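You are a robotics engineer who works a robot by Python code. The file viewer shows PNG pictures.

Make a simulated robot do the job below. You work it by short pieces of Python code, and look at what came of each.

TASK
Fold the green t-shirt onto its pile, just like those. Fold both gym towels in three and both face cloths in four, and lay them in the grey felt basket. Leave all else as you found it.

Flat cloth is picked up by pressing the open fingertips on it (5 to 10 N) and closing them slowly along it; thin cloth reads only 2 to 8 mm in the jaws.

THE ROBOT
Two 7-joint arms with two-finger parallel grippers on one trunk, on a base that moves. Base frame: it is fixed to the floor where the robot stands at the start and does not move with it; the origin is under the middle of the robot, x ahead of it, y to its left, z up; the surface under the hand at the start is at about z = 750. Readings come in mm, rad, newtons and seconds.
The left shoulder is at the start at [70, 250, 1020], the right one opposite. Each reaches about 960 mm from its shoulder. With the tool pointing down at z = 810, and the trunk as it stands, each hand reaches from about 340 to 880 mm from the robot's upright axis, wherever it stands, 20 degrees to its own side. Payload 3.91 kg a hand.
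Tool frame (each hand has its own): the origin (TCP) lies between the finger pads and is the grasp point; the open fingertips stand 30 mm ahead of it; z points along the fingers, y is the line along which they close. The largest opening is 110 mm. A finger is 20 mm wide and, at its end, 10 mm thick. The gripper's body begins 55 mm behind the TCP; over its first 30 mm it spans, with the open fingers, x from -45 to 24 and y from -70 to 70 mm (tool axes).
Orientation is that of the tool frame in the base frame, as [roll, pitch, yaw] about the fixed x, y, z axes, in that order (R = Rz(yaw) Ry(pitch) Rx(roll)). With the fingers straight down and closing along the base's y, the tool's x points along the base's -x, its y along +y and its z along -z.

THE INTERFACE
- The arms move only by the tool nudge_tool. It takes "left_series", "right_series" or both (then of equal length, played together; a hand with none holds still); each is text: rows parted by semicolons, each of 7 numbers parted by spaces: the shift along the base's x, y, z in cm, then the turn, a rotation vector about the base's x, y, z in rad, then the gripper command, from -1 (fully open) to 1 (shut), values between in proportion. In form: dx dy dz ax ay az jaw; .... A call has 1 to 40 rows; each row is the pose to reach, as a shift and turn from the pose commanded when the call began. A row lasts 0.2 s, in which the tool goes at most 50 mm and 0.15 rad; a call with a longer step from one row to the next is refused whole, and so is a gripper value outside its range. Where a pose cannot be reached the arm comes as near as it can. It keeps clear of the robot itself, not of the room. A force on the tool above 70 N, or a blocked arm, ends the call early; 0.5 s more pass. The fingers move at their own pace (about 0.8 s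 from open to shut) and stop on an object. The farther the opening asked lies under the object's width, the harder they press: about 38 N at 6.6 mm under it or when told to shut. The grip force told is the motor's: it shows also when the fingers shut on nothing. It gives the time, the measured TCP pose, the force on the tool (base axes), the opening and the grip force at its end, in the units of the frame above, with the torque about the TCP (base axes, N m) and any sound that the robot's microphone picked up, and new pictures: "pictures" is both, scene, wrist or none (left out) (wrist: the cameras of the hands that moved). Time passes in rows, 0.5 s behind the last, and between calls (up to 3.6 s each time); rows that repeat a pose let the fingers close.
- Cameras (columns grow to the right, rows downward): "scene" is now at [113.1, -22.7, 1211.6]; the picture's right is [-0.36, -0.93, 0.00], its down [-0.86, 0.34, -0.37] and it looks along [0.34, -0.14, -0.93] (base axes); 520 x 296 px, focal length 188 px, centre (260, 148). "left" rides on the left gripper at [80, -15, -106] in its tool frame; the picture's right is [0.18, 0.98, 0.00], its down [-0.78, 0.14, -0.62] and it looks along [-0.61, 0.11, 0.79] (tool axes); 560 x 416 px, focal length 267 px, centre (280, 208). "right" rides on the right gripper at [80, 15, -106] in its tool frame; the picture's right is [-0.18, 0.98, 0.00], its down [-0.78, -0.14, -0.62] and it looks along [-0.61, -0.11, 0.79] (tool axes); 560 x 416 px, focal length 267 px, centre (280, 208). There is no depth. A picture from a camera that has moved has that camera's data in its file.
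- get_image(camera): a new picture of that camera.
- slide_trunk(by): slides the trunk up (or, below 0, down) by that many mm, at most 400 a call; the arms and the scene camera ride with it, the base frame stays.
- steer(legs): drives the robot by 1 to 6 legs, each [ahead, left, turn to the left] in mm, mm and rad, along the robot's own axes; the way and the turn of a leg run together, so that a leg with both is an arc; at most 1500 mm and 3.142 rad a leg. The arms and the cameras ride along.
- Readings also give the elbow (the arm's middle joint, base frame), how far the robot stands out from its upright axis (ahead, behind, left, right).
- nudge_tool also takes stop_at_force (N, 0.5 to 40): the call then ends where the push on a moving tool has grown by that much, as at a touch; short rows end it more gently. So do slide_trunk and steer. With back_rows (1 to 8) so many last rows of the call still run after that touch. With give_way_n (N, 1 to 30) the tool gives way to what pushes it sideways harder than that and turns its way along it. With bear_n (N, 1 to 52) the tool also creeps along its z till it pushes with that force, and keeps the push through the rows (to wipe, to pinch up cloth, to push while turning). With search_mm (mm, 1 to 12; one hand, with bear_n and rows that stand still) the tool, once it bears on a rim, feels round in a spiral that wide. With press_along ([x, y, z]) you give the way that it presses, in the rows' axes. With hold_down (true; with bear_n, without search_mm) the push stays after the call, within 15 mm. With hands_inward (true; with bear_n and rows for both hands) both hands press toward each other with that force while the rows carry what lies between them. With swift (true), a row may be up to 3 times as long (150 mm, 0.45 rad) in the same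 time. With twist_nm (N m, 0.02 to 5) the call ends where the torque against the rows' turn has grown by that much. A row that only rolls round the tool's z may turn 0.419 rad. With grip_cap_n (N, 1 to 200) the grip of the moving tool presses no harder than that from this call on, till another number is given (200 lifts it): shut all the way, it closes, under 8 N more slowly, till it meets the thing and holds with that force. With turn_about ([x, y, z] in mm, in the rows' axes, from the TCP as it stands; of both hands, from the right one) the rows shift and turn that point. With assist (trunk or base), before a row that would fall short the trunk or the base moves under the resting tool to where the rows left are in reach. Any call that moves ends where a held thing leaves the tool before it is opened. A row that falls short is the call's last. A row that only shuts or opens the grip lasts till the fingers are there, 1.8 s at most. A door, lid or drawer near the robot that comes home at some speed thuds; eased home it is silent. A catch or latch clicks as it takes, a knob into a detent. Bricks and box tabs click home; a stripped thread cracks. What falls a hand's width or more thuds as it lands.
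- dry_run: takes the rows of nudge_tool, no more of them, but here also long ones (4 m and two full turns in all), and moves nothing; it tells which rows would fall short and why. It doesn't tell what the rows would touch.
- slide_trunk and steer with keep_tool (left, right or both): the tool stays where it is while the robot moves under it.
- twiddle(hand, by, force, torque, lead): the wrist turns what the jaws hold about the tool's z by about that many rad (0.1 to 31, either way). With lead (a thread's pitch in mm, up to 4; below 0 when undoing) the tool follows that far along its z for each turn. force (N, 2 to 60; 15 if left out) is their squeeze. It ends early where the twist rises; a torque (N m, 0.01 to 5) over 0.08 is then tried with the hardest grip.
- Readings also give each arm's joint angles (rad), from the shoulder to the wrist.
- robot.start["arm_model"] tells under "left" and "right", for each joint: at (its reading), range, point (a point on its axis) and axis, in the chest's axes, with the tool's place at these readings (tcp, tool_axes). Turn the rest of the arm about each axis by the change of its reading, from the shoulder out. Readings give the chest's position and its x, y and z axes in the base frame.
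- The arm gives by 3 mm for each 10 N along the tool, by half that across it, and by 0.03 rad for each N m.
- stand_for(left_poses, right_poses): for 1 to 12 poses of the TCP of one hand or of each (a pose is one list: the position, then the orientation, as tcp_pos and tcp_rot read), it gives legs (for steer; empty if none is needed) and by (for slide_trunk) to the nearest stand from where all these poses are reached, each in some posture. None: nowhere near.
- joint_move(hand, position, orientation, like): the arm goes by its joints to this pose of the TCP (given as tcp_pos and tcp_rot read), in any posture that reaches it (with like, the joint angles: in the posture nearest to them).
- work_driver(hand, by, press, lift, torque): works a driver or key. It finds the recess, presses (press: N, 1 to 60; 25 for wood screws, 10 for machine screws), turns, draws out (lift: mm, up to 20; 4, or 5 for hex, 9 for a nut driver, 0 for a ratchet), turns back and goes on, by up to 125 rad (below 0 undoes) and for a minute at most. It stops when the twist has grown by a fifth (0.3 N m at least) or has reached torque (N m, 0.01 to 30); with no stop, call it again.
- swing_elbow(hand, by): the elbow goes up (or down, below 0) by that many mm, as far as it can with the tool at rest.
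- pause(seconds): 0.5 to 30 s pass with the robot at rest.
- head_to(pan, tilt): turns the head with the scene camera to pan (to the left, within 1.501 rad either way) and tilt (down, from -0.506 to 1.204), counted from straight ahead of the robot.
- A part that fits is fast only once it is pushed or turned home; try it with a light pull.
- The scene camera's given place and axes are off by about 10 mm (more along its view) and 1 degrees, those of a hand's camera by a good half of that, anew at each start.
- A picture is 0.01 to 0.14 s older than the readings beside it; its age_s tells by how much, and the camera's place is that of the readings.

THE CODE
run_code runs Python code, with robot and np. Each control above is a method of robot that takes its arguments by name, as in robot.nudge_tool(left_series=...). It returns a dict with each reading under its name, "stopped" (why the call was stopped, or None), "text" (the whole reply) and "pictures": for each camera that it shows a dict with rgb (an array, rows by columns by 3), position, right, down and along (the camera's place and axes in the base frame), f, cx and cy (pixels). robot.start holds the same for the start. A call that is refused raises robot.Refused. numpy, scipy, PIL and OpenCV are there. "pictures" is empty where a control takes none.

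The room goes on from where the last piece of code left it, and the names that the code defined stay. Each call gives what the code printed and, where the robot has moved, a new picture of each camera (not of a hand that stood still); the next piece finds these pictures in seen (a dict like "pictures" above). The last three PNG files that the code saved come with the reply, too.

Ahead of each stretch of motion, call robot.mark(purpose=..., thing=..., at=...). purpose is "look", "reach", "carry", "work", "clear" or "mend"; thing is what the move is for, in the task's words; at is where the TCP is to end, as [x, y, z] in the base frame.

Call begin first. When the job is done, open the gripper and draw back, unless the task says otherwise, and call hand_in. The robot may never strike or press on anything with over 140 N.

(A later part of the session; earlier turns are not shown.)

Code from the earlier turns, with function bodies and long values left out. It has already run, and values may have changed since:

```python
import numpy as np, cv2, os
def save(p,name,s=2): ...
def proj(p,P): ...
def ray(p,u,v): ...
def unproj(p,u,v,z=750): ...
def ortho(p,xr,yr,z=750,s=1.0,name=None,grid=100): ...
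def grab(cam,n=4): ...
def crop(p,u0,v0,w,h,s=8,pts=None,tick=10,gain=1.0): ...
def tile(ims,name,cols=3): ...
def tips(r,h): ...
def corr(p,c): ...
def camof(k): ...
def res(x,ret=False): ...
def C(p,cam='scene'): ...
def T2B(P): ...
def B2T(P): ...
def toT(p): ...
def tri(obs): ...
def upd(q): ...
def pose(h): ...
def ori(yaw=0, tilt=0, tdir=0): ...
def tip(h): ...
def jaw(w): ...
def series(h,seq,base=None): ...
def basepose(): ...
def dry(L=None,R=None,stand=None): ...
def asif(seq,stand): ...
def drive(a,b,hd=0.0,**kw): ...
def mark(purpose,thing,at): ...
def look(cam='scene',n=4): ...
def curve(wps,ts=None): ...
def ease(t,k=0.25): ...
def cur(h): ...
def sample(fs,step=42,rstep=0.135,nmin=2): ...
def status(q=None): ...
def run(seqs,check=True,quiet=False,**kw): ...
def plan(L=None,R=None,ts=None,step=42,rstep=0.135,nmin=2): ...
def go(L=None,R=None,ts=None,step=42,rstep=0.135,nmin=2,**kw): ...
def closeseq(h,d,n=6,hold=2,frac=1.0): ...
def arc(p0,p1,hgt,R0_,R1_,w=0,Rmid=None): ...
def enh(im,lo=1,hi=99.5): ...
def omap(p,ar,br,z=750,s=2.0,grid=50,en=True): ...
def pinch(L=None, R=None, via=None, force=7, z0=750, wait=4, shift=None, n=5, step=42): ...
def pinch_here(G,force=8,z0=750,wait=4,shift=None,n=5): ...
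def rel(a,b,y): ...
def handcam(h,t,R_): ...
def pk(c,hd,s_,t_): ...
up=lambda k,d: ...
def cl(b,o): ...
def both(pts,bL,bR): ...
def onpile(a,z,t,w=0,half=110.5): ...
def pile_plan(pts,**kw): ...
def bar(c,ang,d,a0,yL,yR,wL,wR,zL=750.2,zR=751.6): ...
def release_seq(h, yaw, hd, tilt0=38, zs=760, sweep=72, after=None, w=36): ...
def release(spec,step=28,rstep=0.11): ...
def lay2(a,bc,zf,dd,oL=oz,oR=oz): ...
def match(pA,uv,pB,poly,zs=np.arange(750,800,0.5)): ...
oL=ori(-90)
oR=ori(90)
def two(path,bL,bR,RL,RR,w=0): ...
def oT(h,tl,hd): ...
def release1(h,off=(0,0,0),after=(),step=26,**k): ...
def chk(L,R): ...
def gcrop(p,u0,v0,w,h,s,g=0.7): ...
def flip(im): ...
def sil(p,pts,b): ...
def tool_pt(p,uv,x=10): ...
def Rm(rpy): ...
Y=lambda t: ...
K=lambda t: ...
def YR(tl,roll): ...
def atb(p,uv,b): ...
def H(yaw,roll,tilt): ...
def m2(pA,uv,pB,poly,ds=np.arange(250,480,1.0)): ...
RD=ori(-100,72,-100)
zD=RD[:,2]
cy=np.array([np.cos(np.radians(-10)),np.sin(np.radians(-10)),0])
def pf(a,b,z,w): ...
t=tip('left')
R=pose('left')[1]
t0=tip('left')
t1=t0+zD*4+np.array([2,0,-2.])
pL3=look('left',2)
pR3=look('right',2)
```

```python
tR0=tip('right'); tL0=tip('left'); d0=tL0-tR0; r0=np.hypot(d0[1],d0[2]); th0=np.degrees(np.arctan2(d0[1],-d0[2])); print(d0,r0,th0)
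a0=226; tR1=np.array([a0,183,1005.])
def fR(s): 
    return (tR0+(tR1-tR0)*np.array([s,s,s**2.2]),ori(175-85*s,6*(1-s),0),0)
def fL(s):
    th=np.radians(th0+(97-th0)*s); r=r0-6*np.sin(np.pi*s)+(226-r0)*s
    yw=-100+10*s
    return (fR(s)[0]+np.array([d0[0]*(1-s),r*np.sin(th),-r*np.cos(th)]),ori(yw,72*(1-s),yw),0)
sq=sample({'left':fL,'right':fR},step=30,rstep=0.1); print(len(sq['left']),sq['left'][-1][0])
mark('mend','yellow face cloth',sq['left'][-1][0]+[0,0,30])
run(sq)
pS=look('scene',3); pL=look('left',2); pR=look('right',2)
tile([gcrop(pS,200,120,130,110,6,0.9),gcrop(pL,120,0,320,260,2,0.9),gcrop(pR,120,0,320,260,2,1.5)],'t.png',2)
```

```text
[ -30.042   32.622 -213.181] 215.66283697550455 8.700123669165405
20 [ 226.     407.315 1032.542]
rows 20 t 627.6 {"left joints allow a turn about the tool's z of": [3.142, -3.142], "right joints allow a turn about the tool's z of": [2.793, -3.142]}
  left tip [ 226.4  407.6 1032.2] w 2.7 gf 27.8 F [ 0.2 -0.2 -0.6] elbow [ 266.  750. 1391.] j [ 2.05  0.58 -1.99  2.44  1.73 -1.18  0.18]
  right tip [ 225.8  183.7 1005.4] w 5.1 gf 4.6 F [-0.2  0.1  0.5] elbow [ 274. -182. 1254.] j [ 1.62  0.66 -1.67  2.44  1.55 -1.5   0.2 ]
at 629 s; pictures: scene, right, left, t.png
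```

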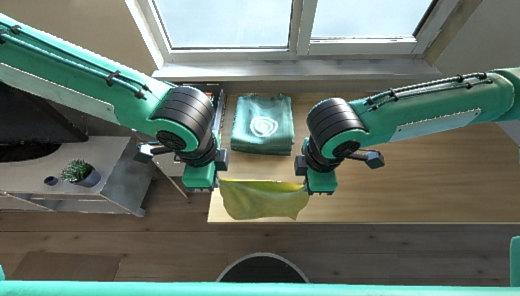

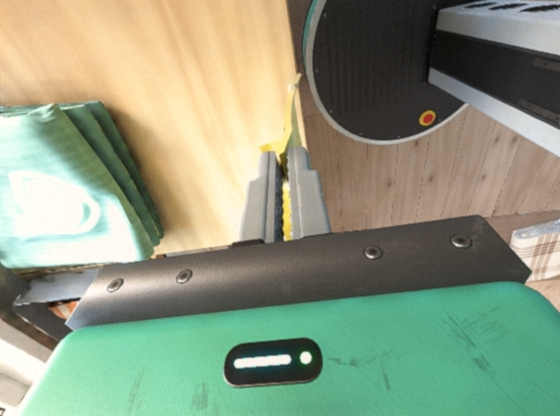

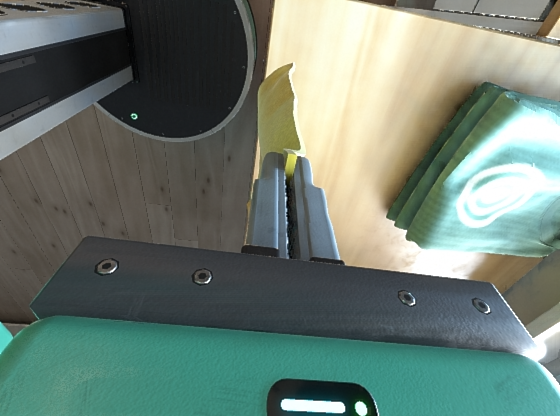

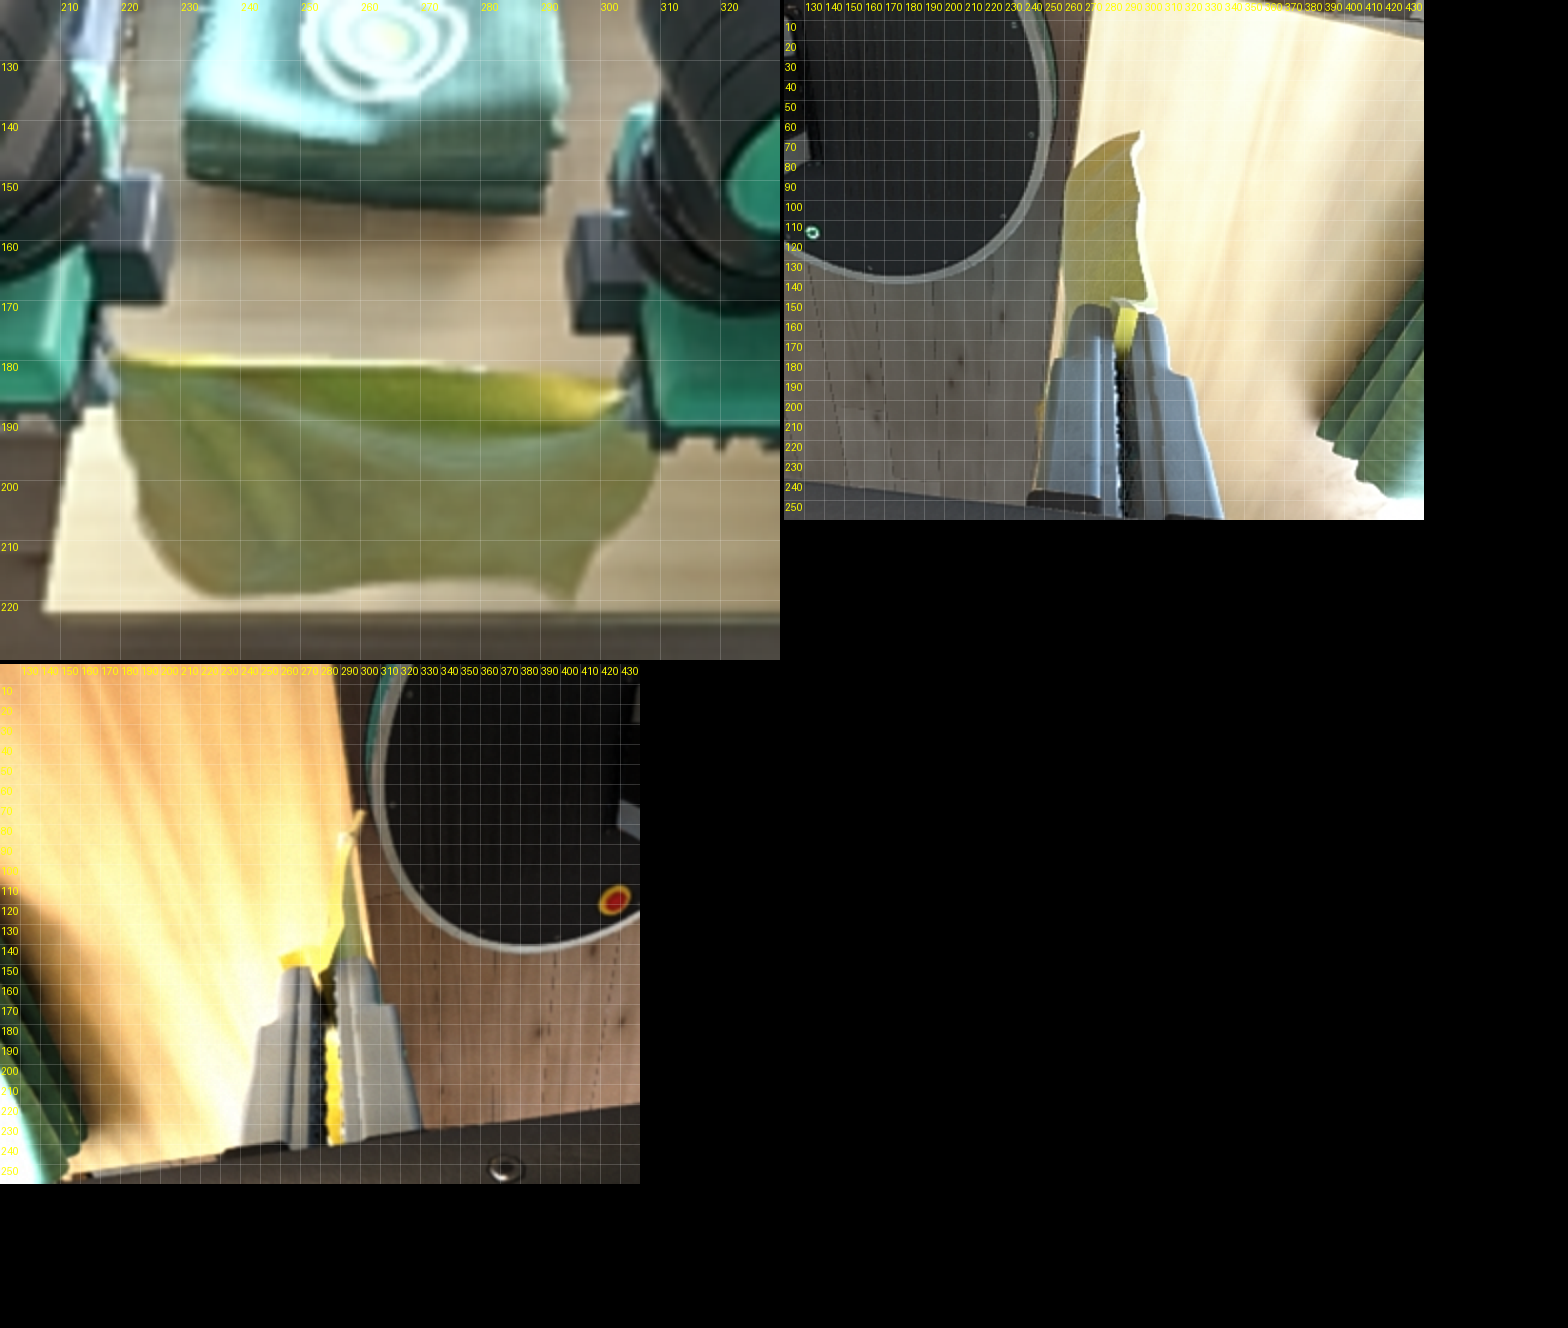

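```python
print('B',tri([(pR,(301,73)),(pS,(295,221))]))
print('C',m2(pL,(298,66),pS,[(220,195),(223,205),(227,214),(232,219),(240,220)],np.arange(300,480,1.)))
for z in (780,790,800): print(z,unproj(pL,298,66,z).round(),proj(pS,unproj(pL,298,66,z))[0].round(1), unproj(pR,301,73,z).round(),proj(pS,unproj(pR,301,73,z))[0].round(1))
for uv in [(232,219),(245,219),(260,217),(275,217),(288,218)]: print(uv,unproj(pS,*uv,790).round())
print(proj(pS,tip('left'))[0],proj(pS,tip('right'))[0])
tile([gcrop(pS,205,165,115,65,14,0.8)],'t.png',1)
```

```text
B (array([203.066, 185.931, 777.761]), [[0.0, -0.0], [-0.0, -0.0]])
C (np.float64(0.0), array([240., 426., 841.]))
780 [246. 416. 780.] [228.9 208.6] [203. 185. 780.] [295.2 220.8]
790 [245. 417. 790.] [228.  207.9] [204. 183. 790.] [296.2 219.9]
800 [244. 419. 800.] [227.  207.3] [204. 181. 800.] [297.3 218.9]
(232, 219) [207. 400. 790.]
(245, 219) [207. 356. 790.]
(260, 217) [213. 305. 790.]
(275, 217) [213. 254. 790.]
(288, 218) [210. 211. 790.]
[216.112 182.74 ] [307.507 187.07 ]
at 629 s; pictures: t.png
```

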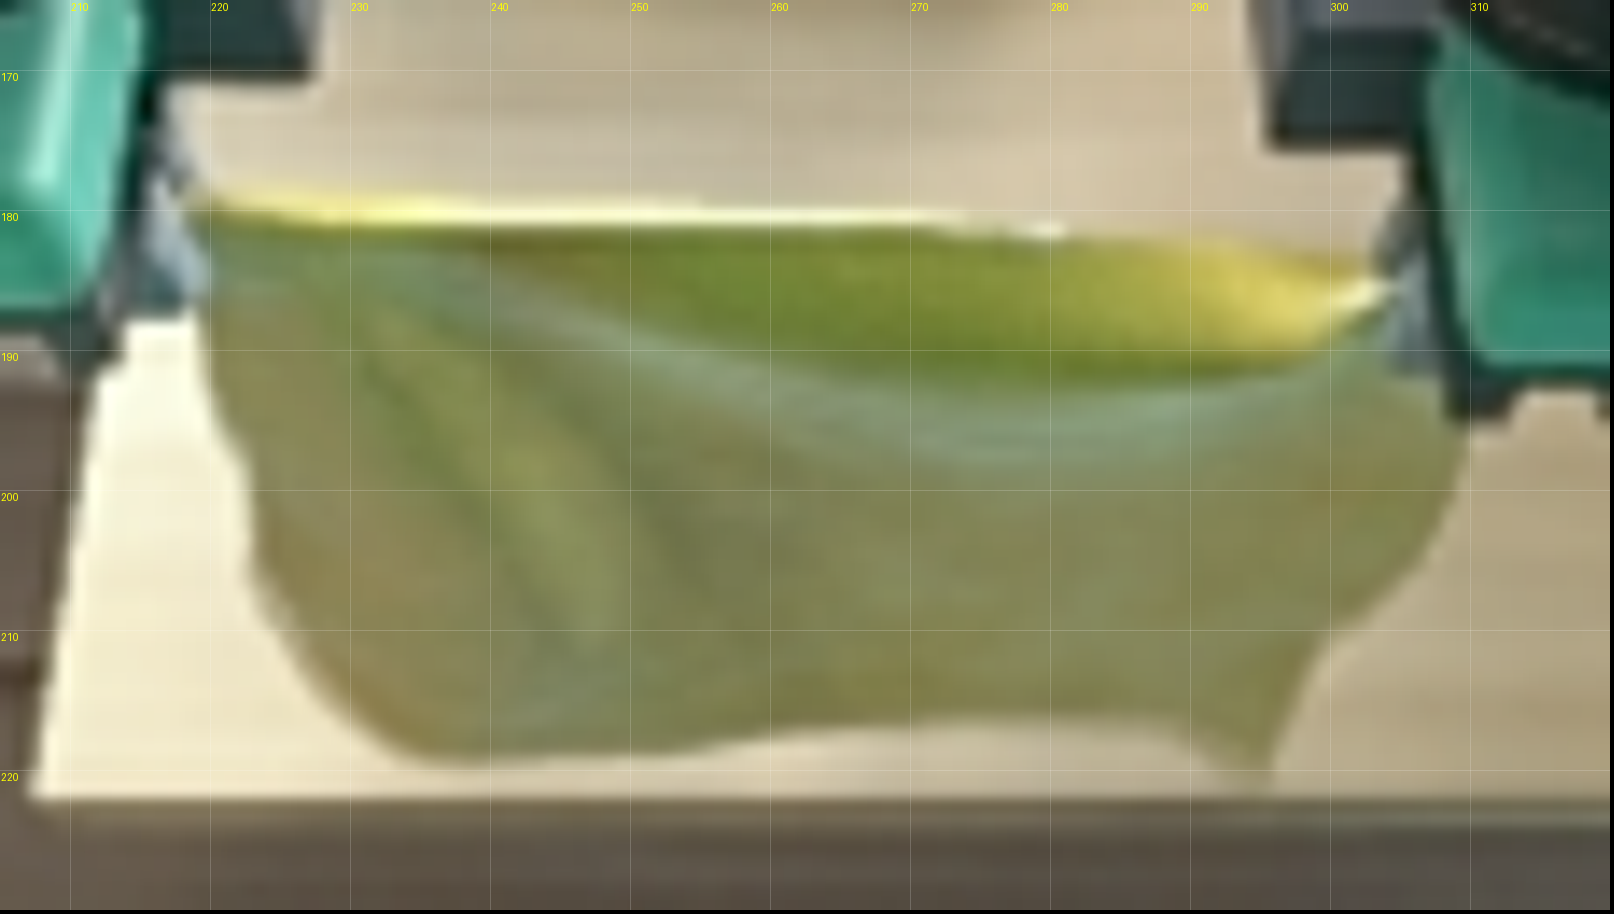

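```python
mark('mend','yellow face cloth',(a0+14,412,1045))
go(L=[((a0+14,412,1015),oL,0)],R=[((a0+14,181,995),oR,0)],step=10)
pS=look('scene',3); pL=look('left',2); pR=look('right',2)
tile([gcrop(pS,200,150,130,80,7,0.8),gcrop(pL,200,30,160,140,4,0.9),gcrop(pR,200,30,160,140,4,1.5)],'t.png',2)
```

```text
rows 3 t 630.1 {"left joints allow a turn about the tool's z of": [3.142, -3.142], "right joints allow a turn about the tool's z of": [2.793, -3.142]}
  left tip [ 239.6  412.1 1014.9] w 2.7 gf 28.3 F [-0.1 -1.4 -0.6] elbow [ 270.  753. 1378.] j [ 2.02  0.58 -2.02  2.41  1.68 -1.17  0.17]
  right tip [240.3 181.5 994.3] w 5.1 gf 5.3 F [-0.5  1.3  0.6] elbow [ 271. -186. 1247.] j [ 1.6   0.67 -1.68  2.4   1.52 -1.49  0.15]
at 631 s; pictures: scene, right, left, t.png
```

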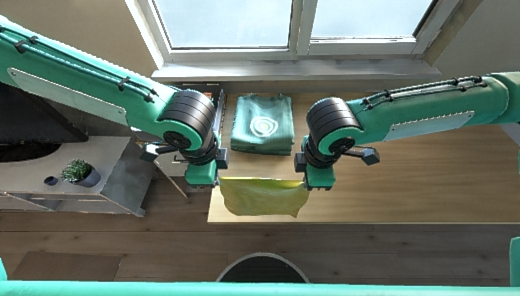

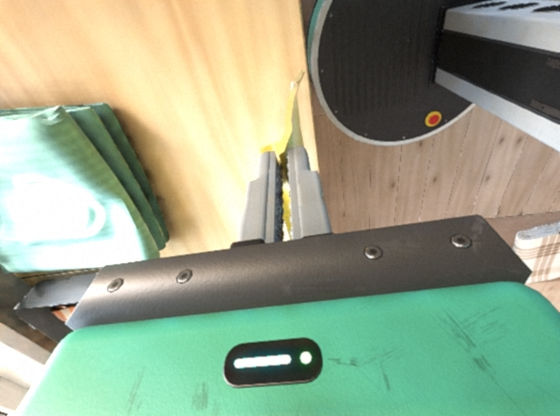

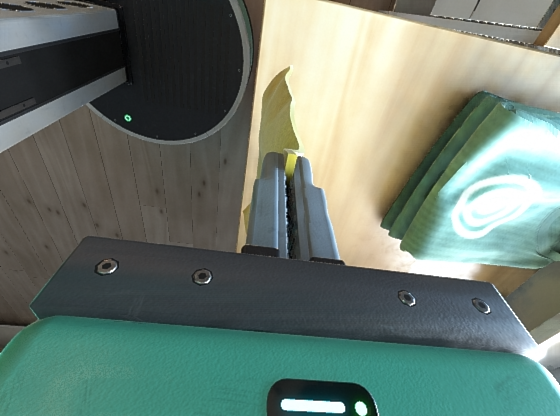

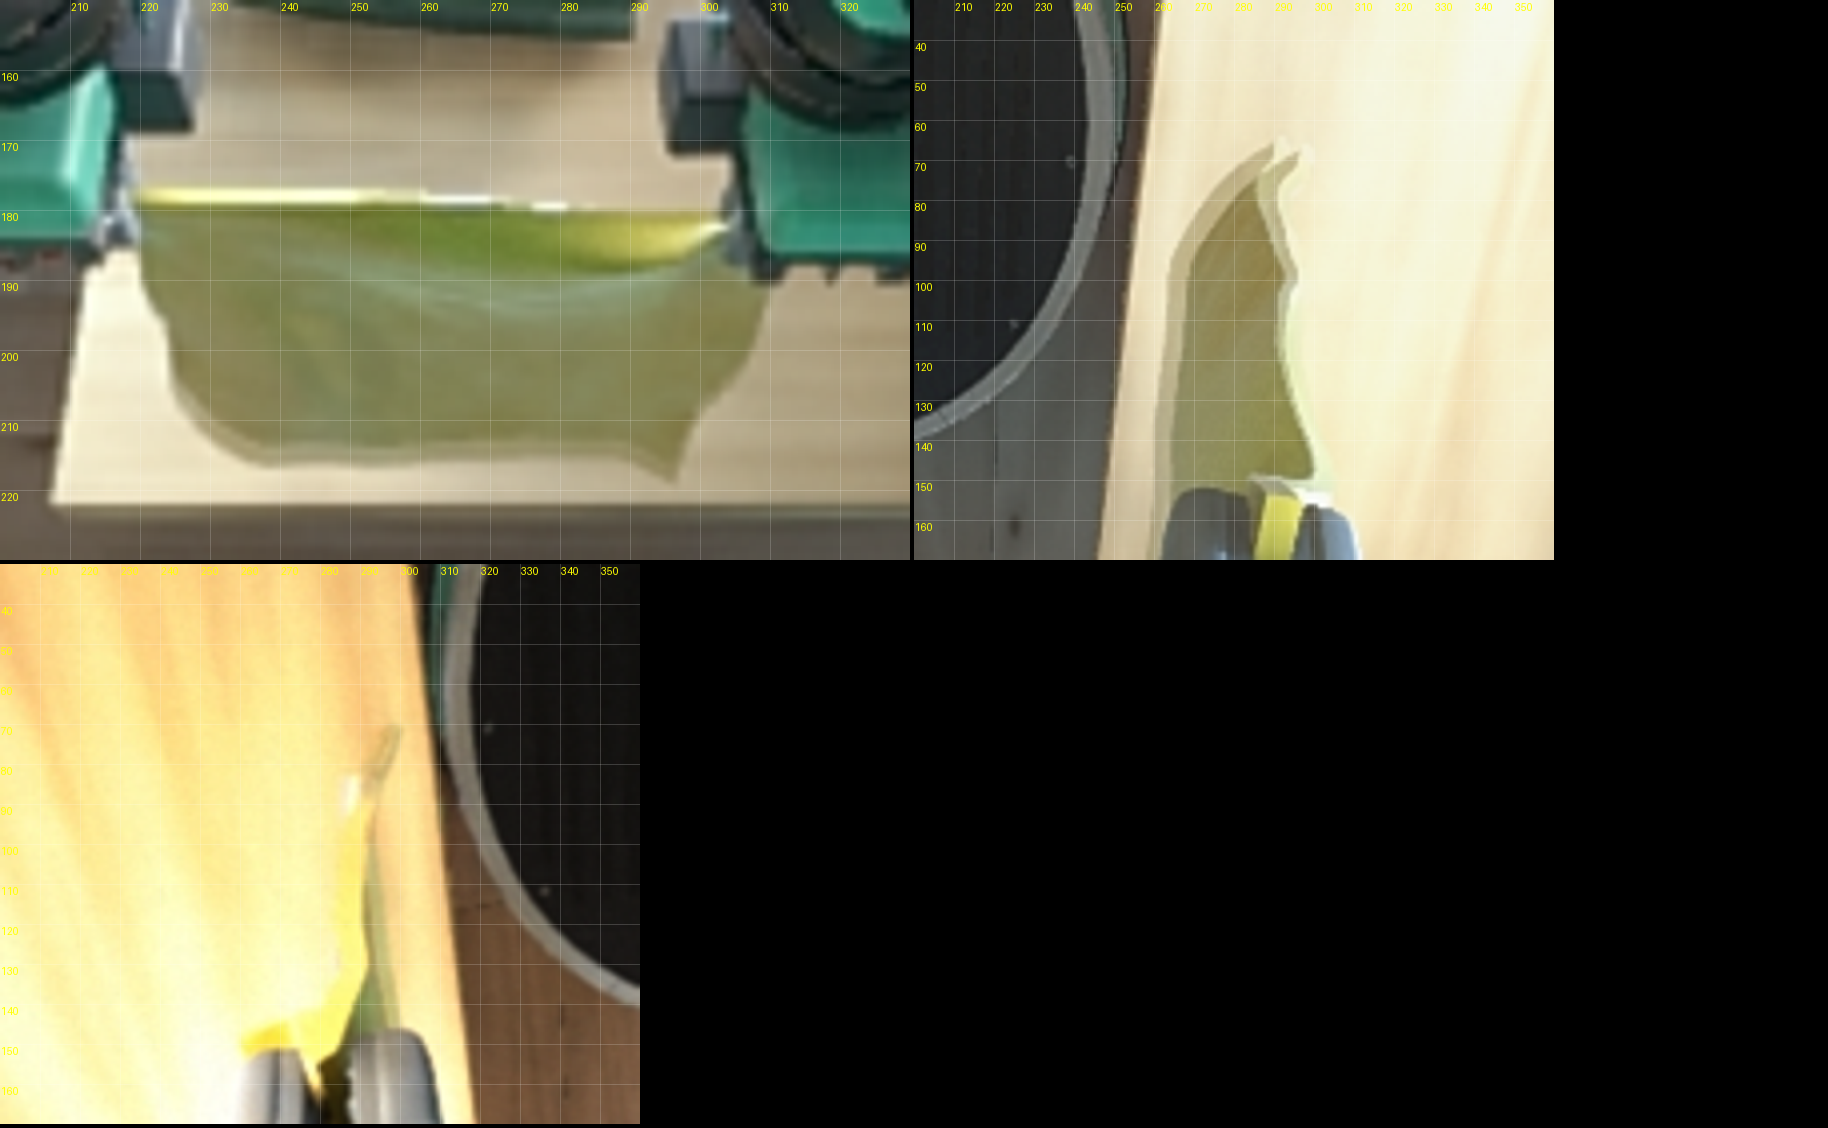

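```python
bL,bR=411,182
PR=[(257,972),(351,895),(446,830)]; OF=[(0,20),(7,19),(11,17)]
mark('mend','yellow face cloth',(457,bL,877))
go(L=[((a+da,bL,z+dz),oL,0) for (a,z),(da,dz) in zip(PR,OF)],R=[((a,bR,z),oR,0) for a,z in PR],step=26)
pS=look('scene',3); pL=look('left',2); pR=look('right',2)
tile([omap(pS,(200,500),(110,490),z=752,s=2),omap(pL,(200,500),(110,490),z=752,s=2),omap(pR,(200,500),(110,490),z=752,s=2,en=False)],'t.png',2)
```

```text
rows 15 t 634.7 {"left joints allow a turn about the tool's z of": [2.618, -3.491], "right joints allow a turn about the tool's z of": [3.491, -2.618]}
  left tip [456.7 410.7 846.7] w 2.7 gf 28.2 F [ 0.3 -0.2 -0.2] elbow [ 324.  702. 1258.] j [ 1.66  0.44 -2.14  1.68  1.59 -1.03 -0.35]
  right tip [445.9 181.5 830.2] w 5.1 gf 5.7 F [-0.4  0.   0.5] elbow [ 295. -137. 1168.] j [ 1.39  0.52 -1.81  1.68  1.36 -1.27 -0.37]
at 635 s; pictures: scene, right, left, t.png
```

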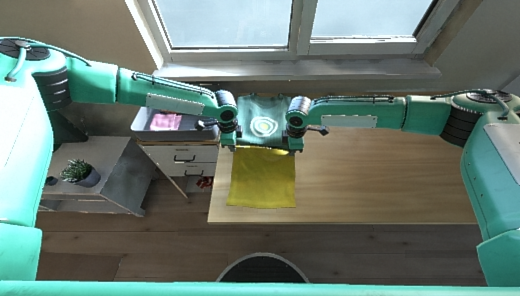

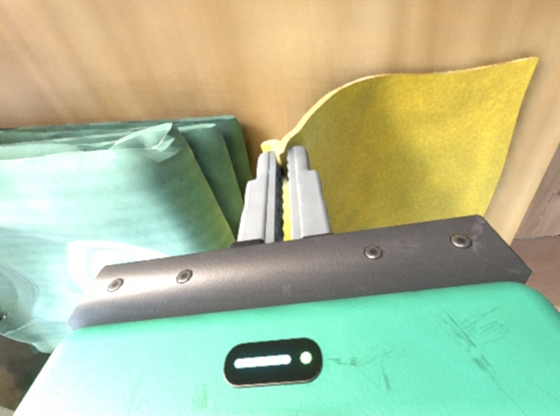

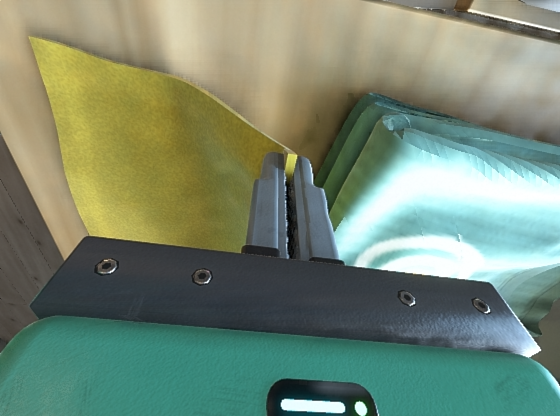

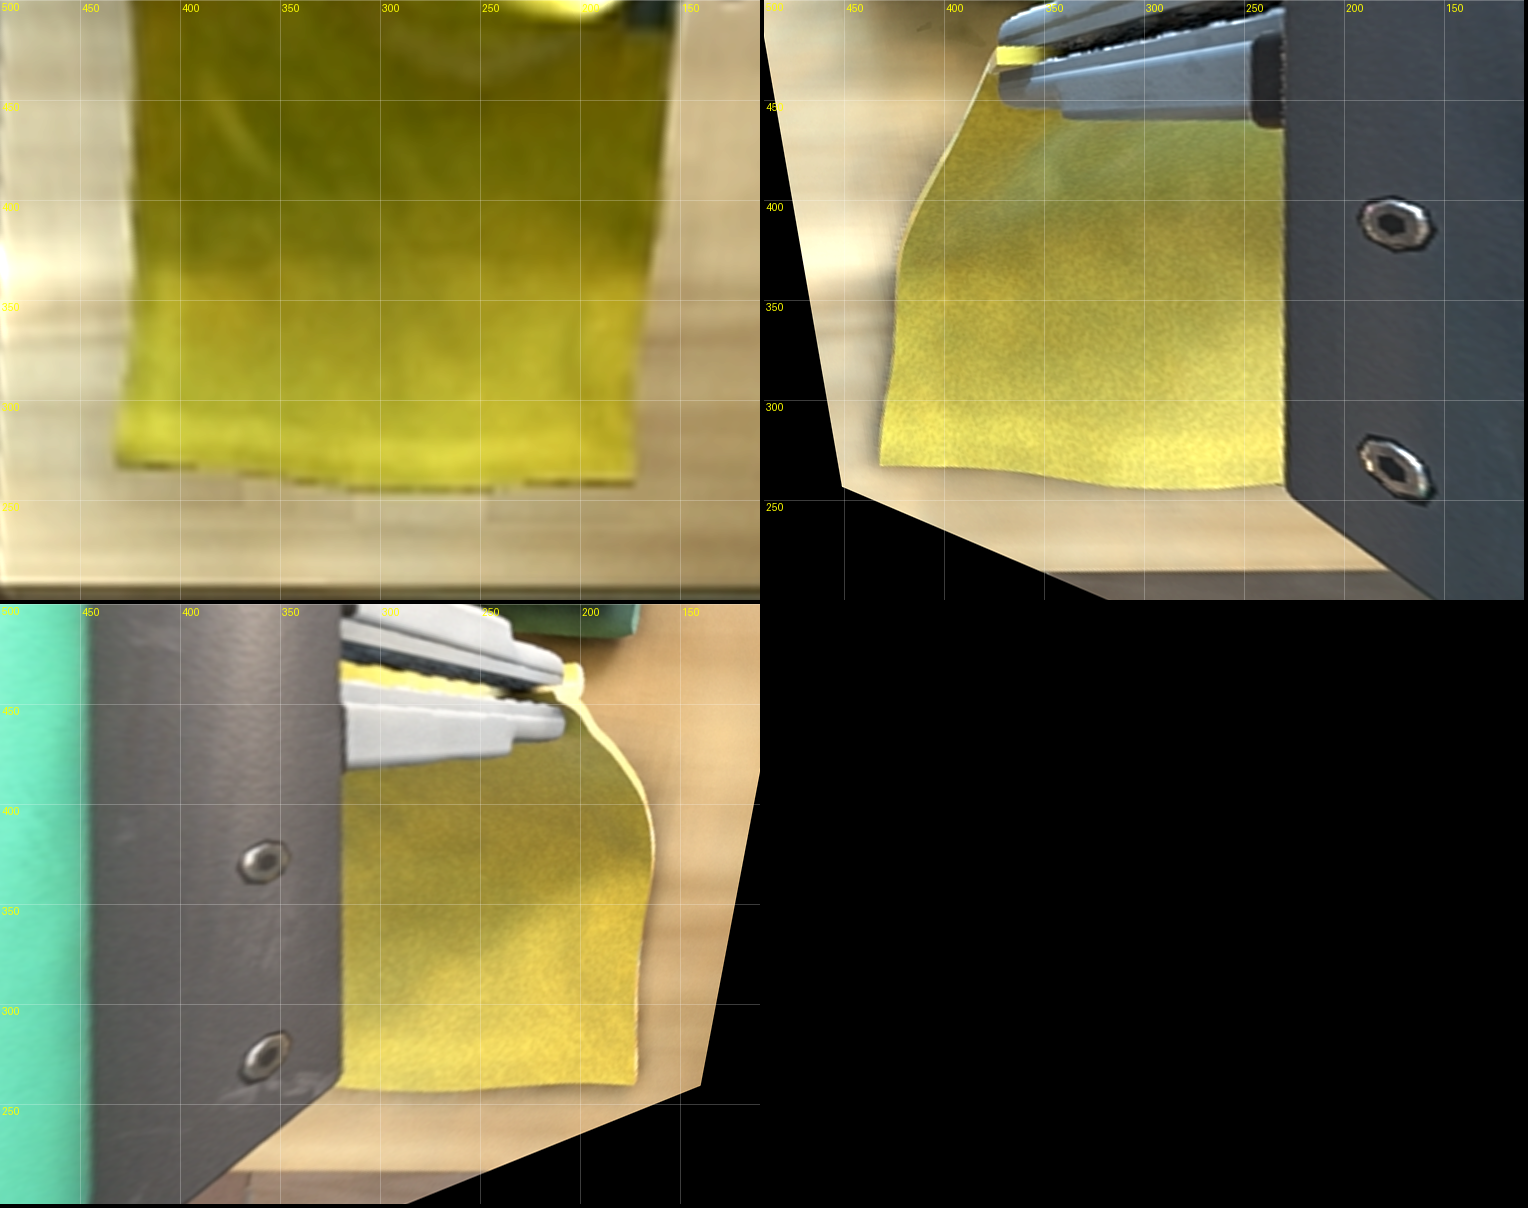

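```python
mark('mend','yellow face cloth',(265,414,793))
go(L=[((383,412,845),ori(-90,14,0),0),((326,413,818),ori(-90,28,0),0),((283,414,769),ori(-90,38,0),0)],
   R=[((386,184,826),ori(90,14,0),0),((341,185,806),ori(90,28,0),0),((306,186,771),ori(90,38,0),0)],step=24,rstep=0.1)
pS=look('scene',3); pL=look('left',2); pR=look('right',2)
tile([omap(pL,(220,440),(300,490),z=755,s=4),omap(pR,(220,440),(110,300),z=755,s=4,en=False)],'t.png',2)
```

```text
rows 13 t 637.9 {"left joints allow a turn about the tool's z of": [3.84, -4.363], "right joints allow a turn about the tool's z of": [4.363, -3.84]}
  left tip [282.7 414.3 769.6] w 2.7 gf 28.7 F [ 1.1 -1.7 -0.2] elbow [ 281.  727. 1091.] j [ 1.18  0.51 -2.22  2.23  0.14 -1.54  0.57]
  right tip [305.7 186.  771.2] w 5.1 gf 4.9 F [ 0.   0.  -0.1] elbow [ 253. -151. 1076.] j [ 1.11  0.56 -2.09  2.19  0.13 -1.48  0.42]
at 638 s; pictures: scene, right, left, t.png
```

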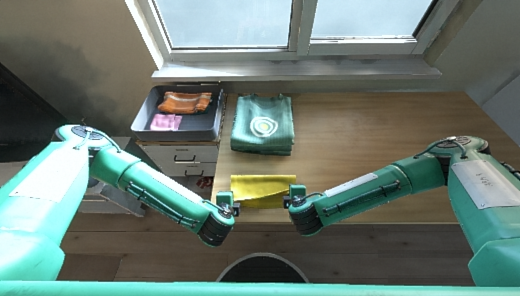

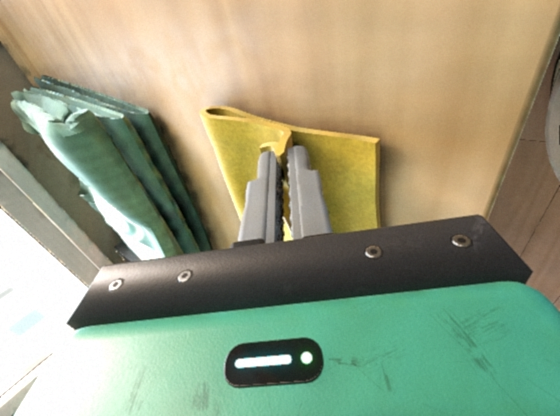

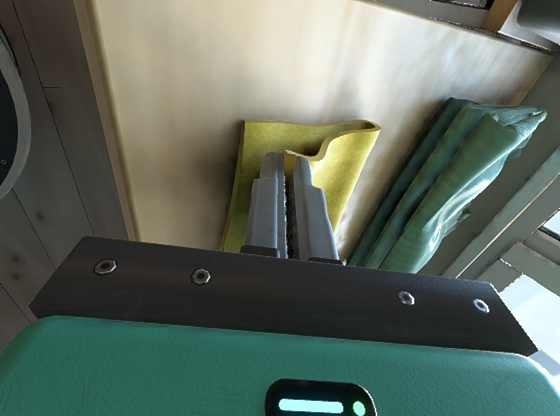

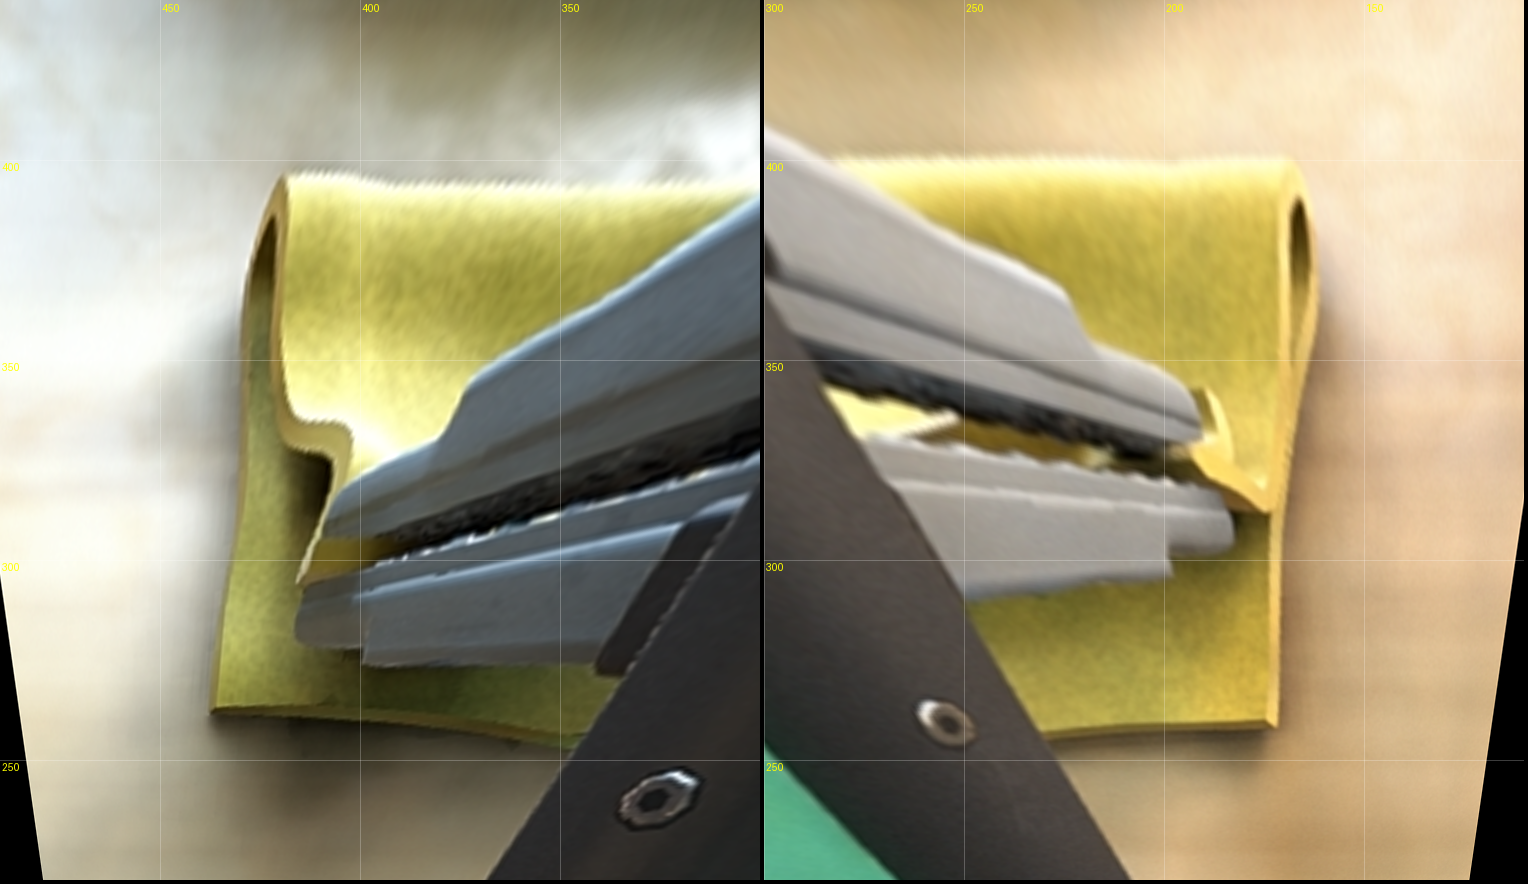

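```python
mark('clear','yellow face cloth',(322,196,870))
release({'left':dict(yaw=-90,hd=180,zs=761,sweep=55,after=[((235,440,810),oL,36),((300,545,960),oL,36)]),
         'right':dict(yaw=90,hd=180,zs=760,sweep=70,after=[((250,188,800),ori(70),40),((322,196,840),ori(0),44)])},step=30,rstep=0.12)
pS=look('scene',4); pR=look('right',3)
tile([omap(pS,(210,440),(120,490),z=756,s=2.5),omap(pR,(210,440),(120,490),z=756,s=2.5,en=False)],'t.png',2)
```

```text
rows 28 t 644.3 {"left joints allow a turn about the tool's z of": [2.618, -3.316], "right joints allow a turn about the tool's z of": [1.92, -4.538]}
  left tip [300.1 544.9 959.2] w 36.0 gf 0.0 F [ 0.4 -0.6 -0.3] elbow [ 175.  883. 1274.] j [ 1.76  1.03 -1.98  2.31  1.47 -1.32 -0.29]
  right tip [321.8 196.6 840. ] w 44.5 gf 0.0 F [-0.3 -0.1  0.2] elbow [ 256. -165. 1102.] j [ 1.16  0.61 -1.61  2.04  1.14 -1.49  1.44]
at 644 s; pictures: scene, right, left, t.png
```

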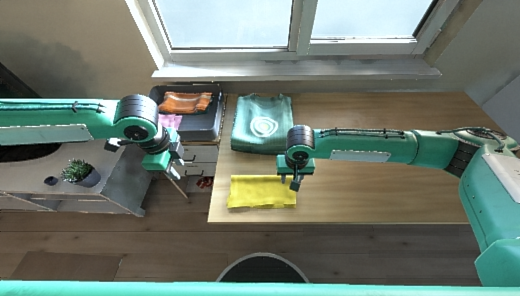

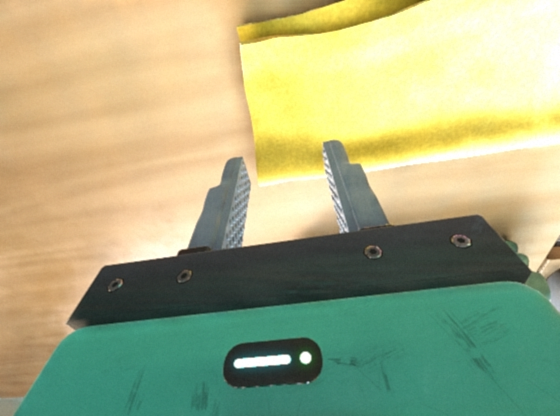

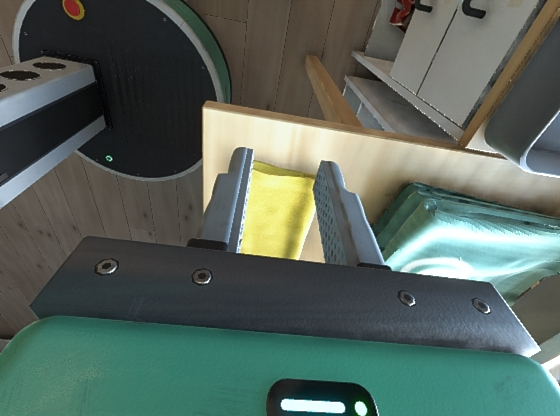

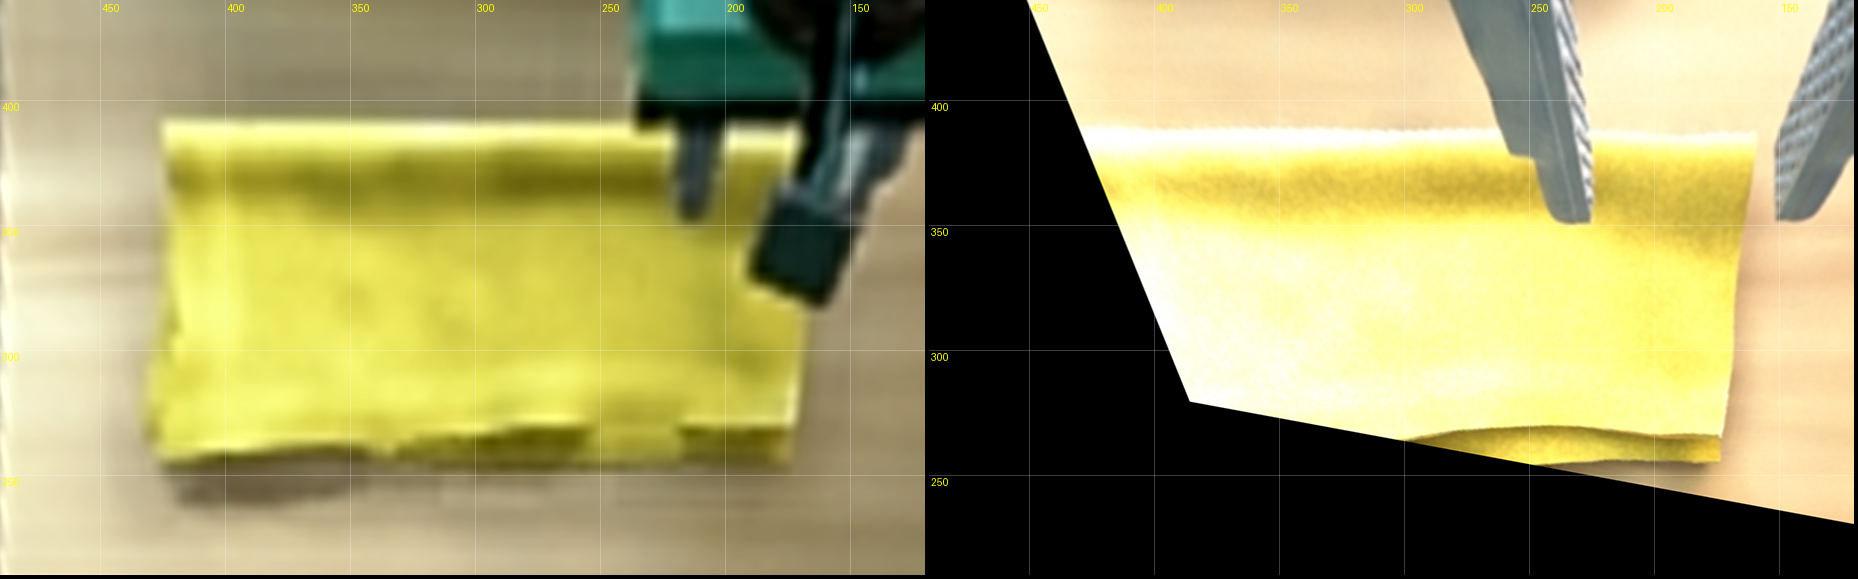

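```python
mark('reach','yellow face cloth',(322,197,783))
go(R=[((322,197,766),ori(0),44)],step=30,quiet=True)
pinch_here({'right':(322,197,ori(0),44)},force=8,z0=753,wait=3,shift={'right':(0,0.9,0)})
pR=look('right',2); tile([gcrop(pR,180,40,200,180,5,1.3)],'t.png',1)
```

```text
rows 12 t 647.9 {'left_mean force': [0.88, -0.35, -0.34], 'right_mean force': [0.56, -2.62, 8.38], "right joints allow a turn about the tool's z of": [2.618, -4.712]}
  left tip [299.9 544.8 959.4] w 36.0 gf 0.0 F [ 0.6 -0.6 -0.3] elbow [ 175.  883. 1274.] j [ 1.76  1.03 -1.98  2.31  1.47 -1.32 -0.29]
  right tip [322.6 214.2 754. ] w 8.5 gf 22.1 F [-0.2 -2.4  8.2] elbow [ 247. -142. 1054.] j [ 1.02  0.54 -1.66  1.89  0.99 -1.38  1.42]
at 648 s; pictures: scene, right, t.png
```

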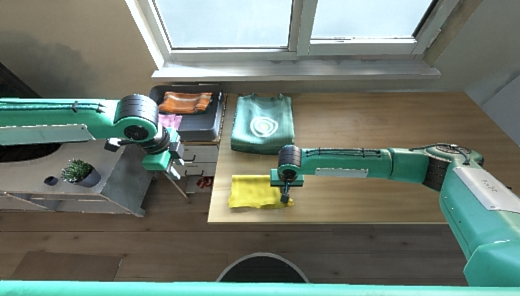

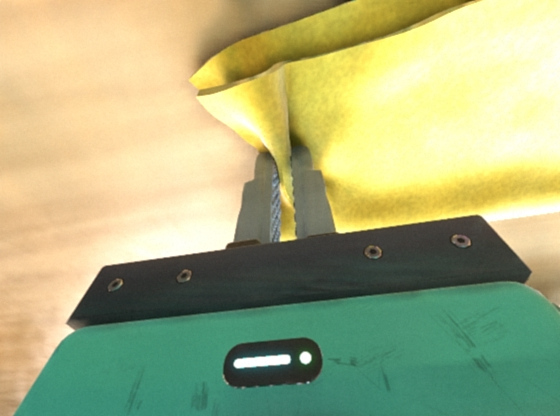

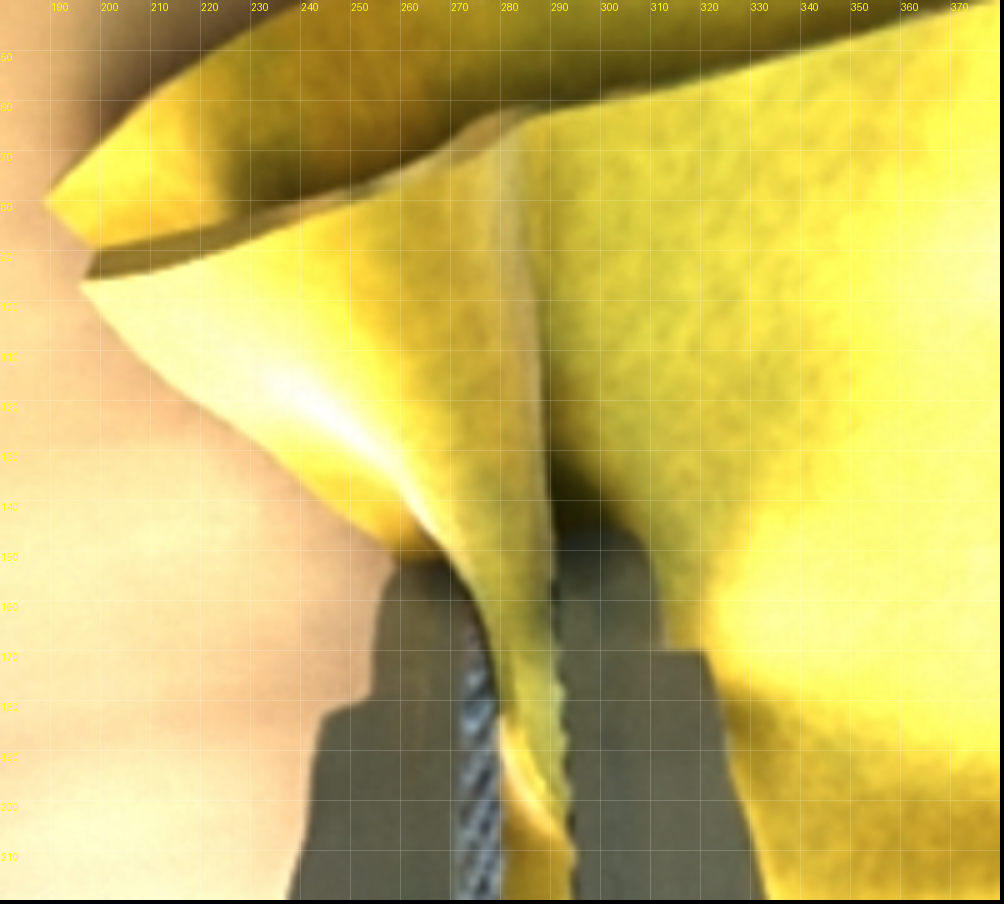

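```python
mark('carry','yellow face cloth',(440,322,1095))
go(R=[((322,222,785),ori(0),0),((322,270,870),ori(0),0),((326,312,970),ori(0),0),((365,322,1045),ori(0),0),((440,322,1065),ori(0),0)],step=28)
upd(robot.pause(seconds=0.6))
pS=look('scene',3); pL=look('left',2); pR=look('right',2)
tile([gcrop(pS,210,90,90,90,8,0.9),gcrop(pR,180,20,200,180,4,1.3)],'t.png',2)
```

```text
rows 22 t 652.6 {"right joints allow a turn about the tool's z of": [1.571, -4.363]}
  left tip [300.3 545.  959.4] w 36.0 gf 0.0 F [ 0.3 -0.5 -0.3] elbow [ 175.  883. 1274.] j [ 1.76  1.03 -1.98  2.32  1.47 -1.32 -0.29]
  right tip [ 439.9  323.4 1063. ] w 8.2 gf 22.1 F [-0.2  0.3  0. ] elbow [ 340.  -29. 1215.] j [ 1.5   0.24 -1.36  1.62  1.51 -1.77  1.36]
at 654 s; pictures: scene, right, t.png
```

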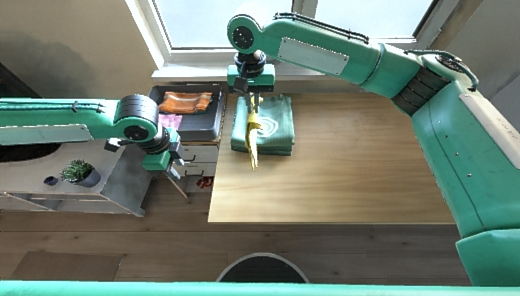

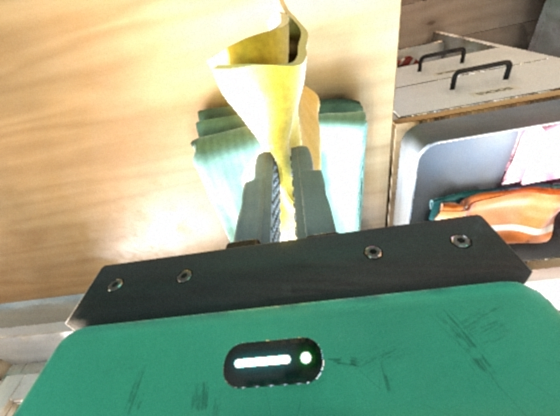

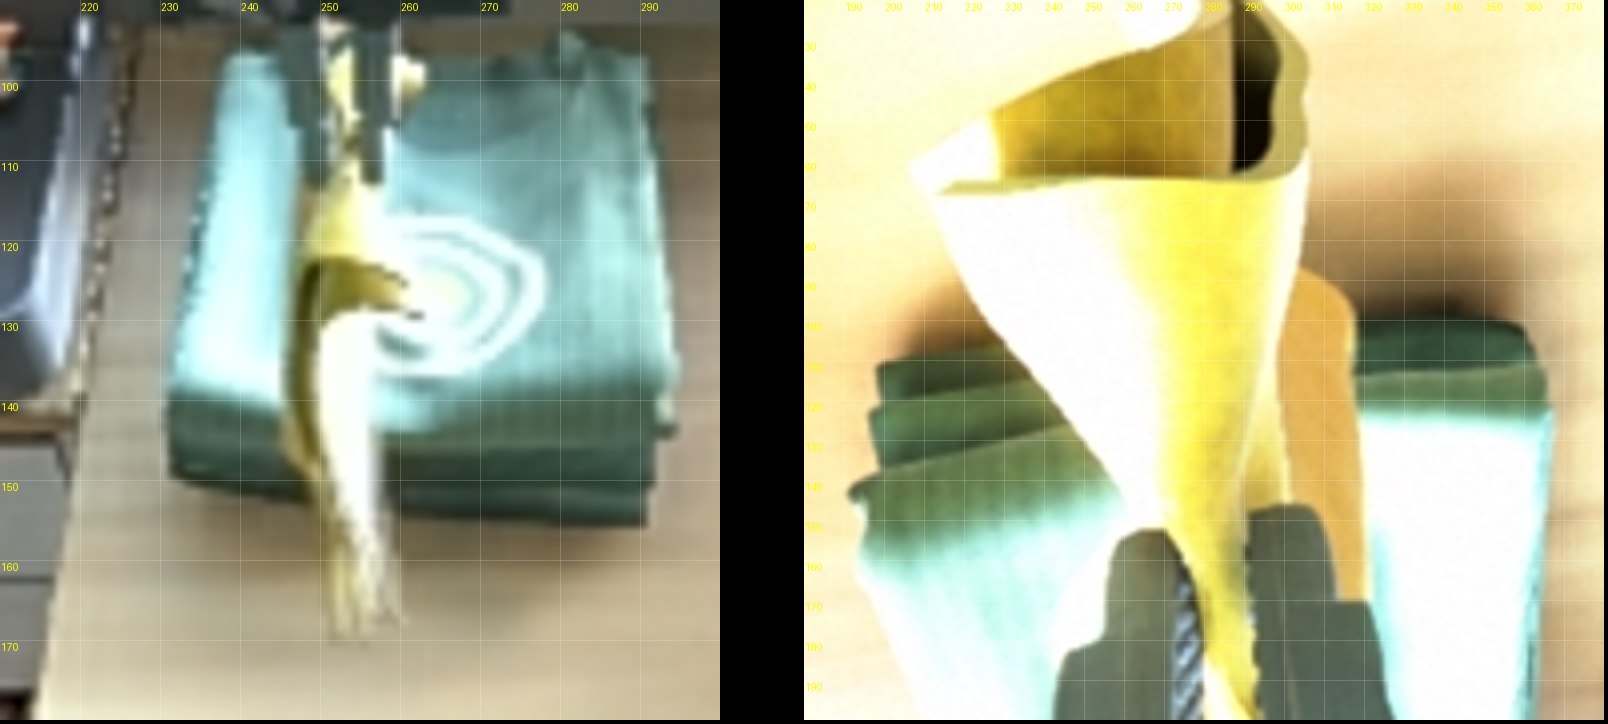

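```python
mark('carry','yellow face cloth',(642,721,1095))
drive(85,700,0); status()
upd(robot.pause(seconds=0.5))
pS=look('scene',4); pL=look('left',3); pR=look('right',3)
save(pS,'s.png',3); save(pR,'r.png',2); save(pL,'l.png',2)
```

```text
drive None [ 80.524 699.238  -0.013]
  left tip [505.4 943.1 959.7] w 36.0 gf 0.1 F [ 0.3 -0.1 -0.4] elbow [ 382. 1281. 1274.] j [ 1.76  1.03 -1.98  2.32  1.47 -1.32 -0.28]
  right tip [ 643.8  721.  1063.1] w 8.2 gf 21.4 F [-0.3  0.1  0.4] elbow [ 543.  369. 1215.] j [ 1.5   0.24 -1.36  1.62  1.51 -1.76  1.36]
at 660 s; pictures: scene, right, left, s.png, r.png, l.png
```

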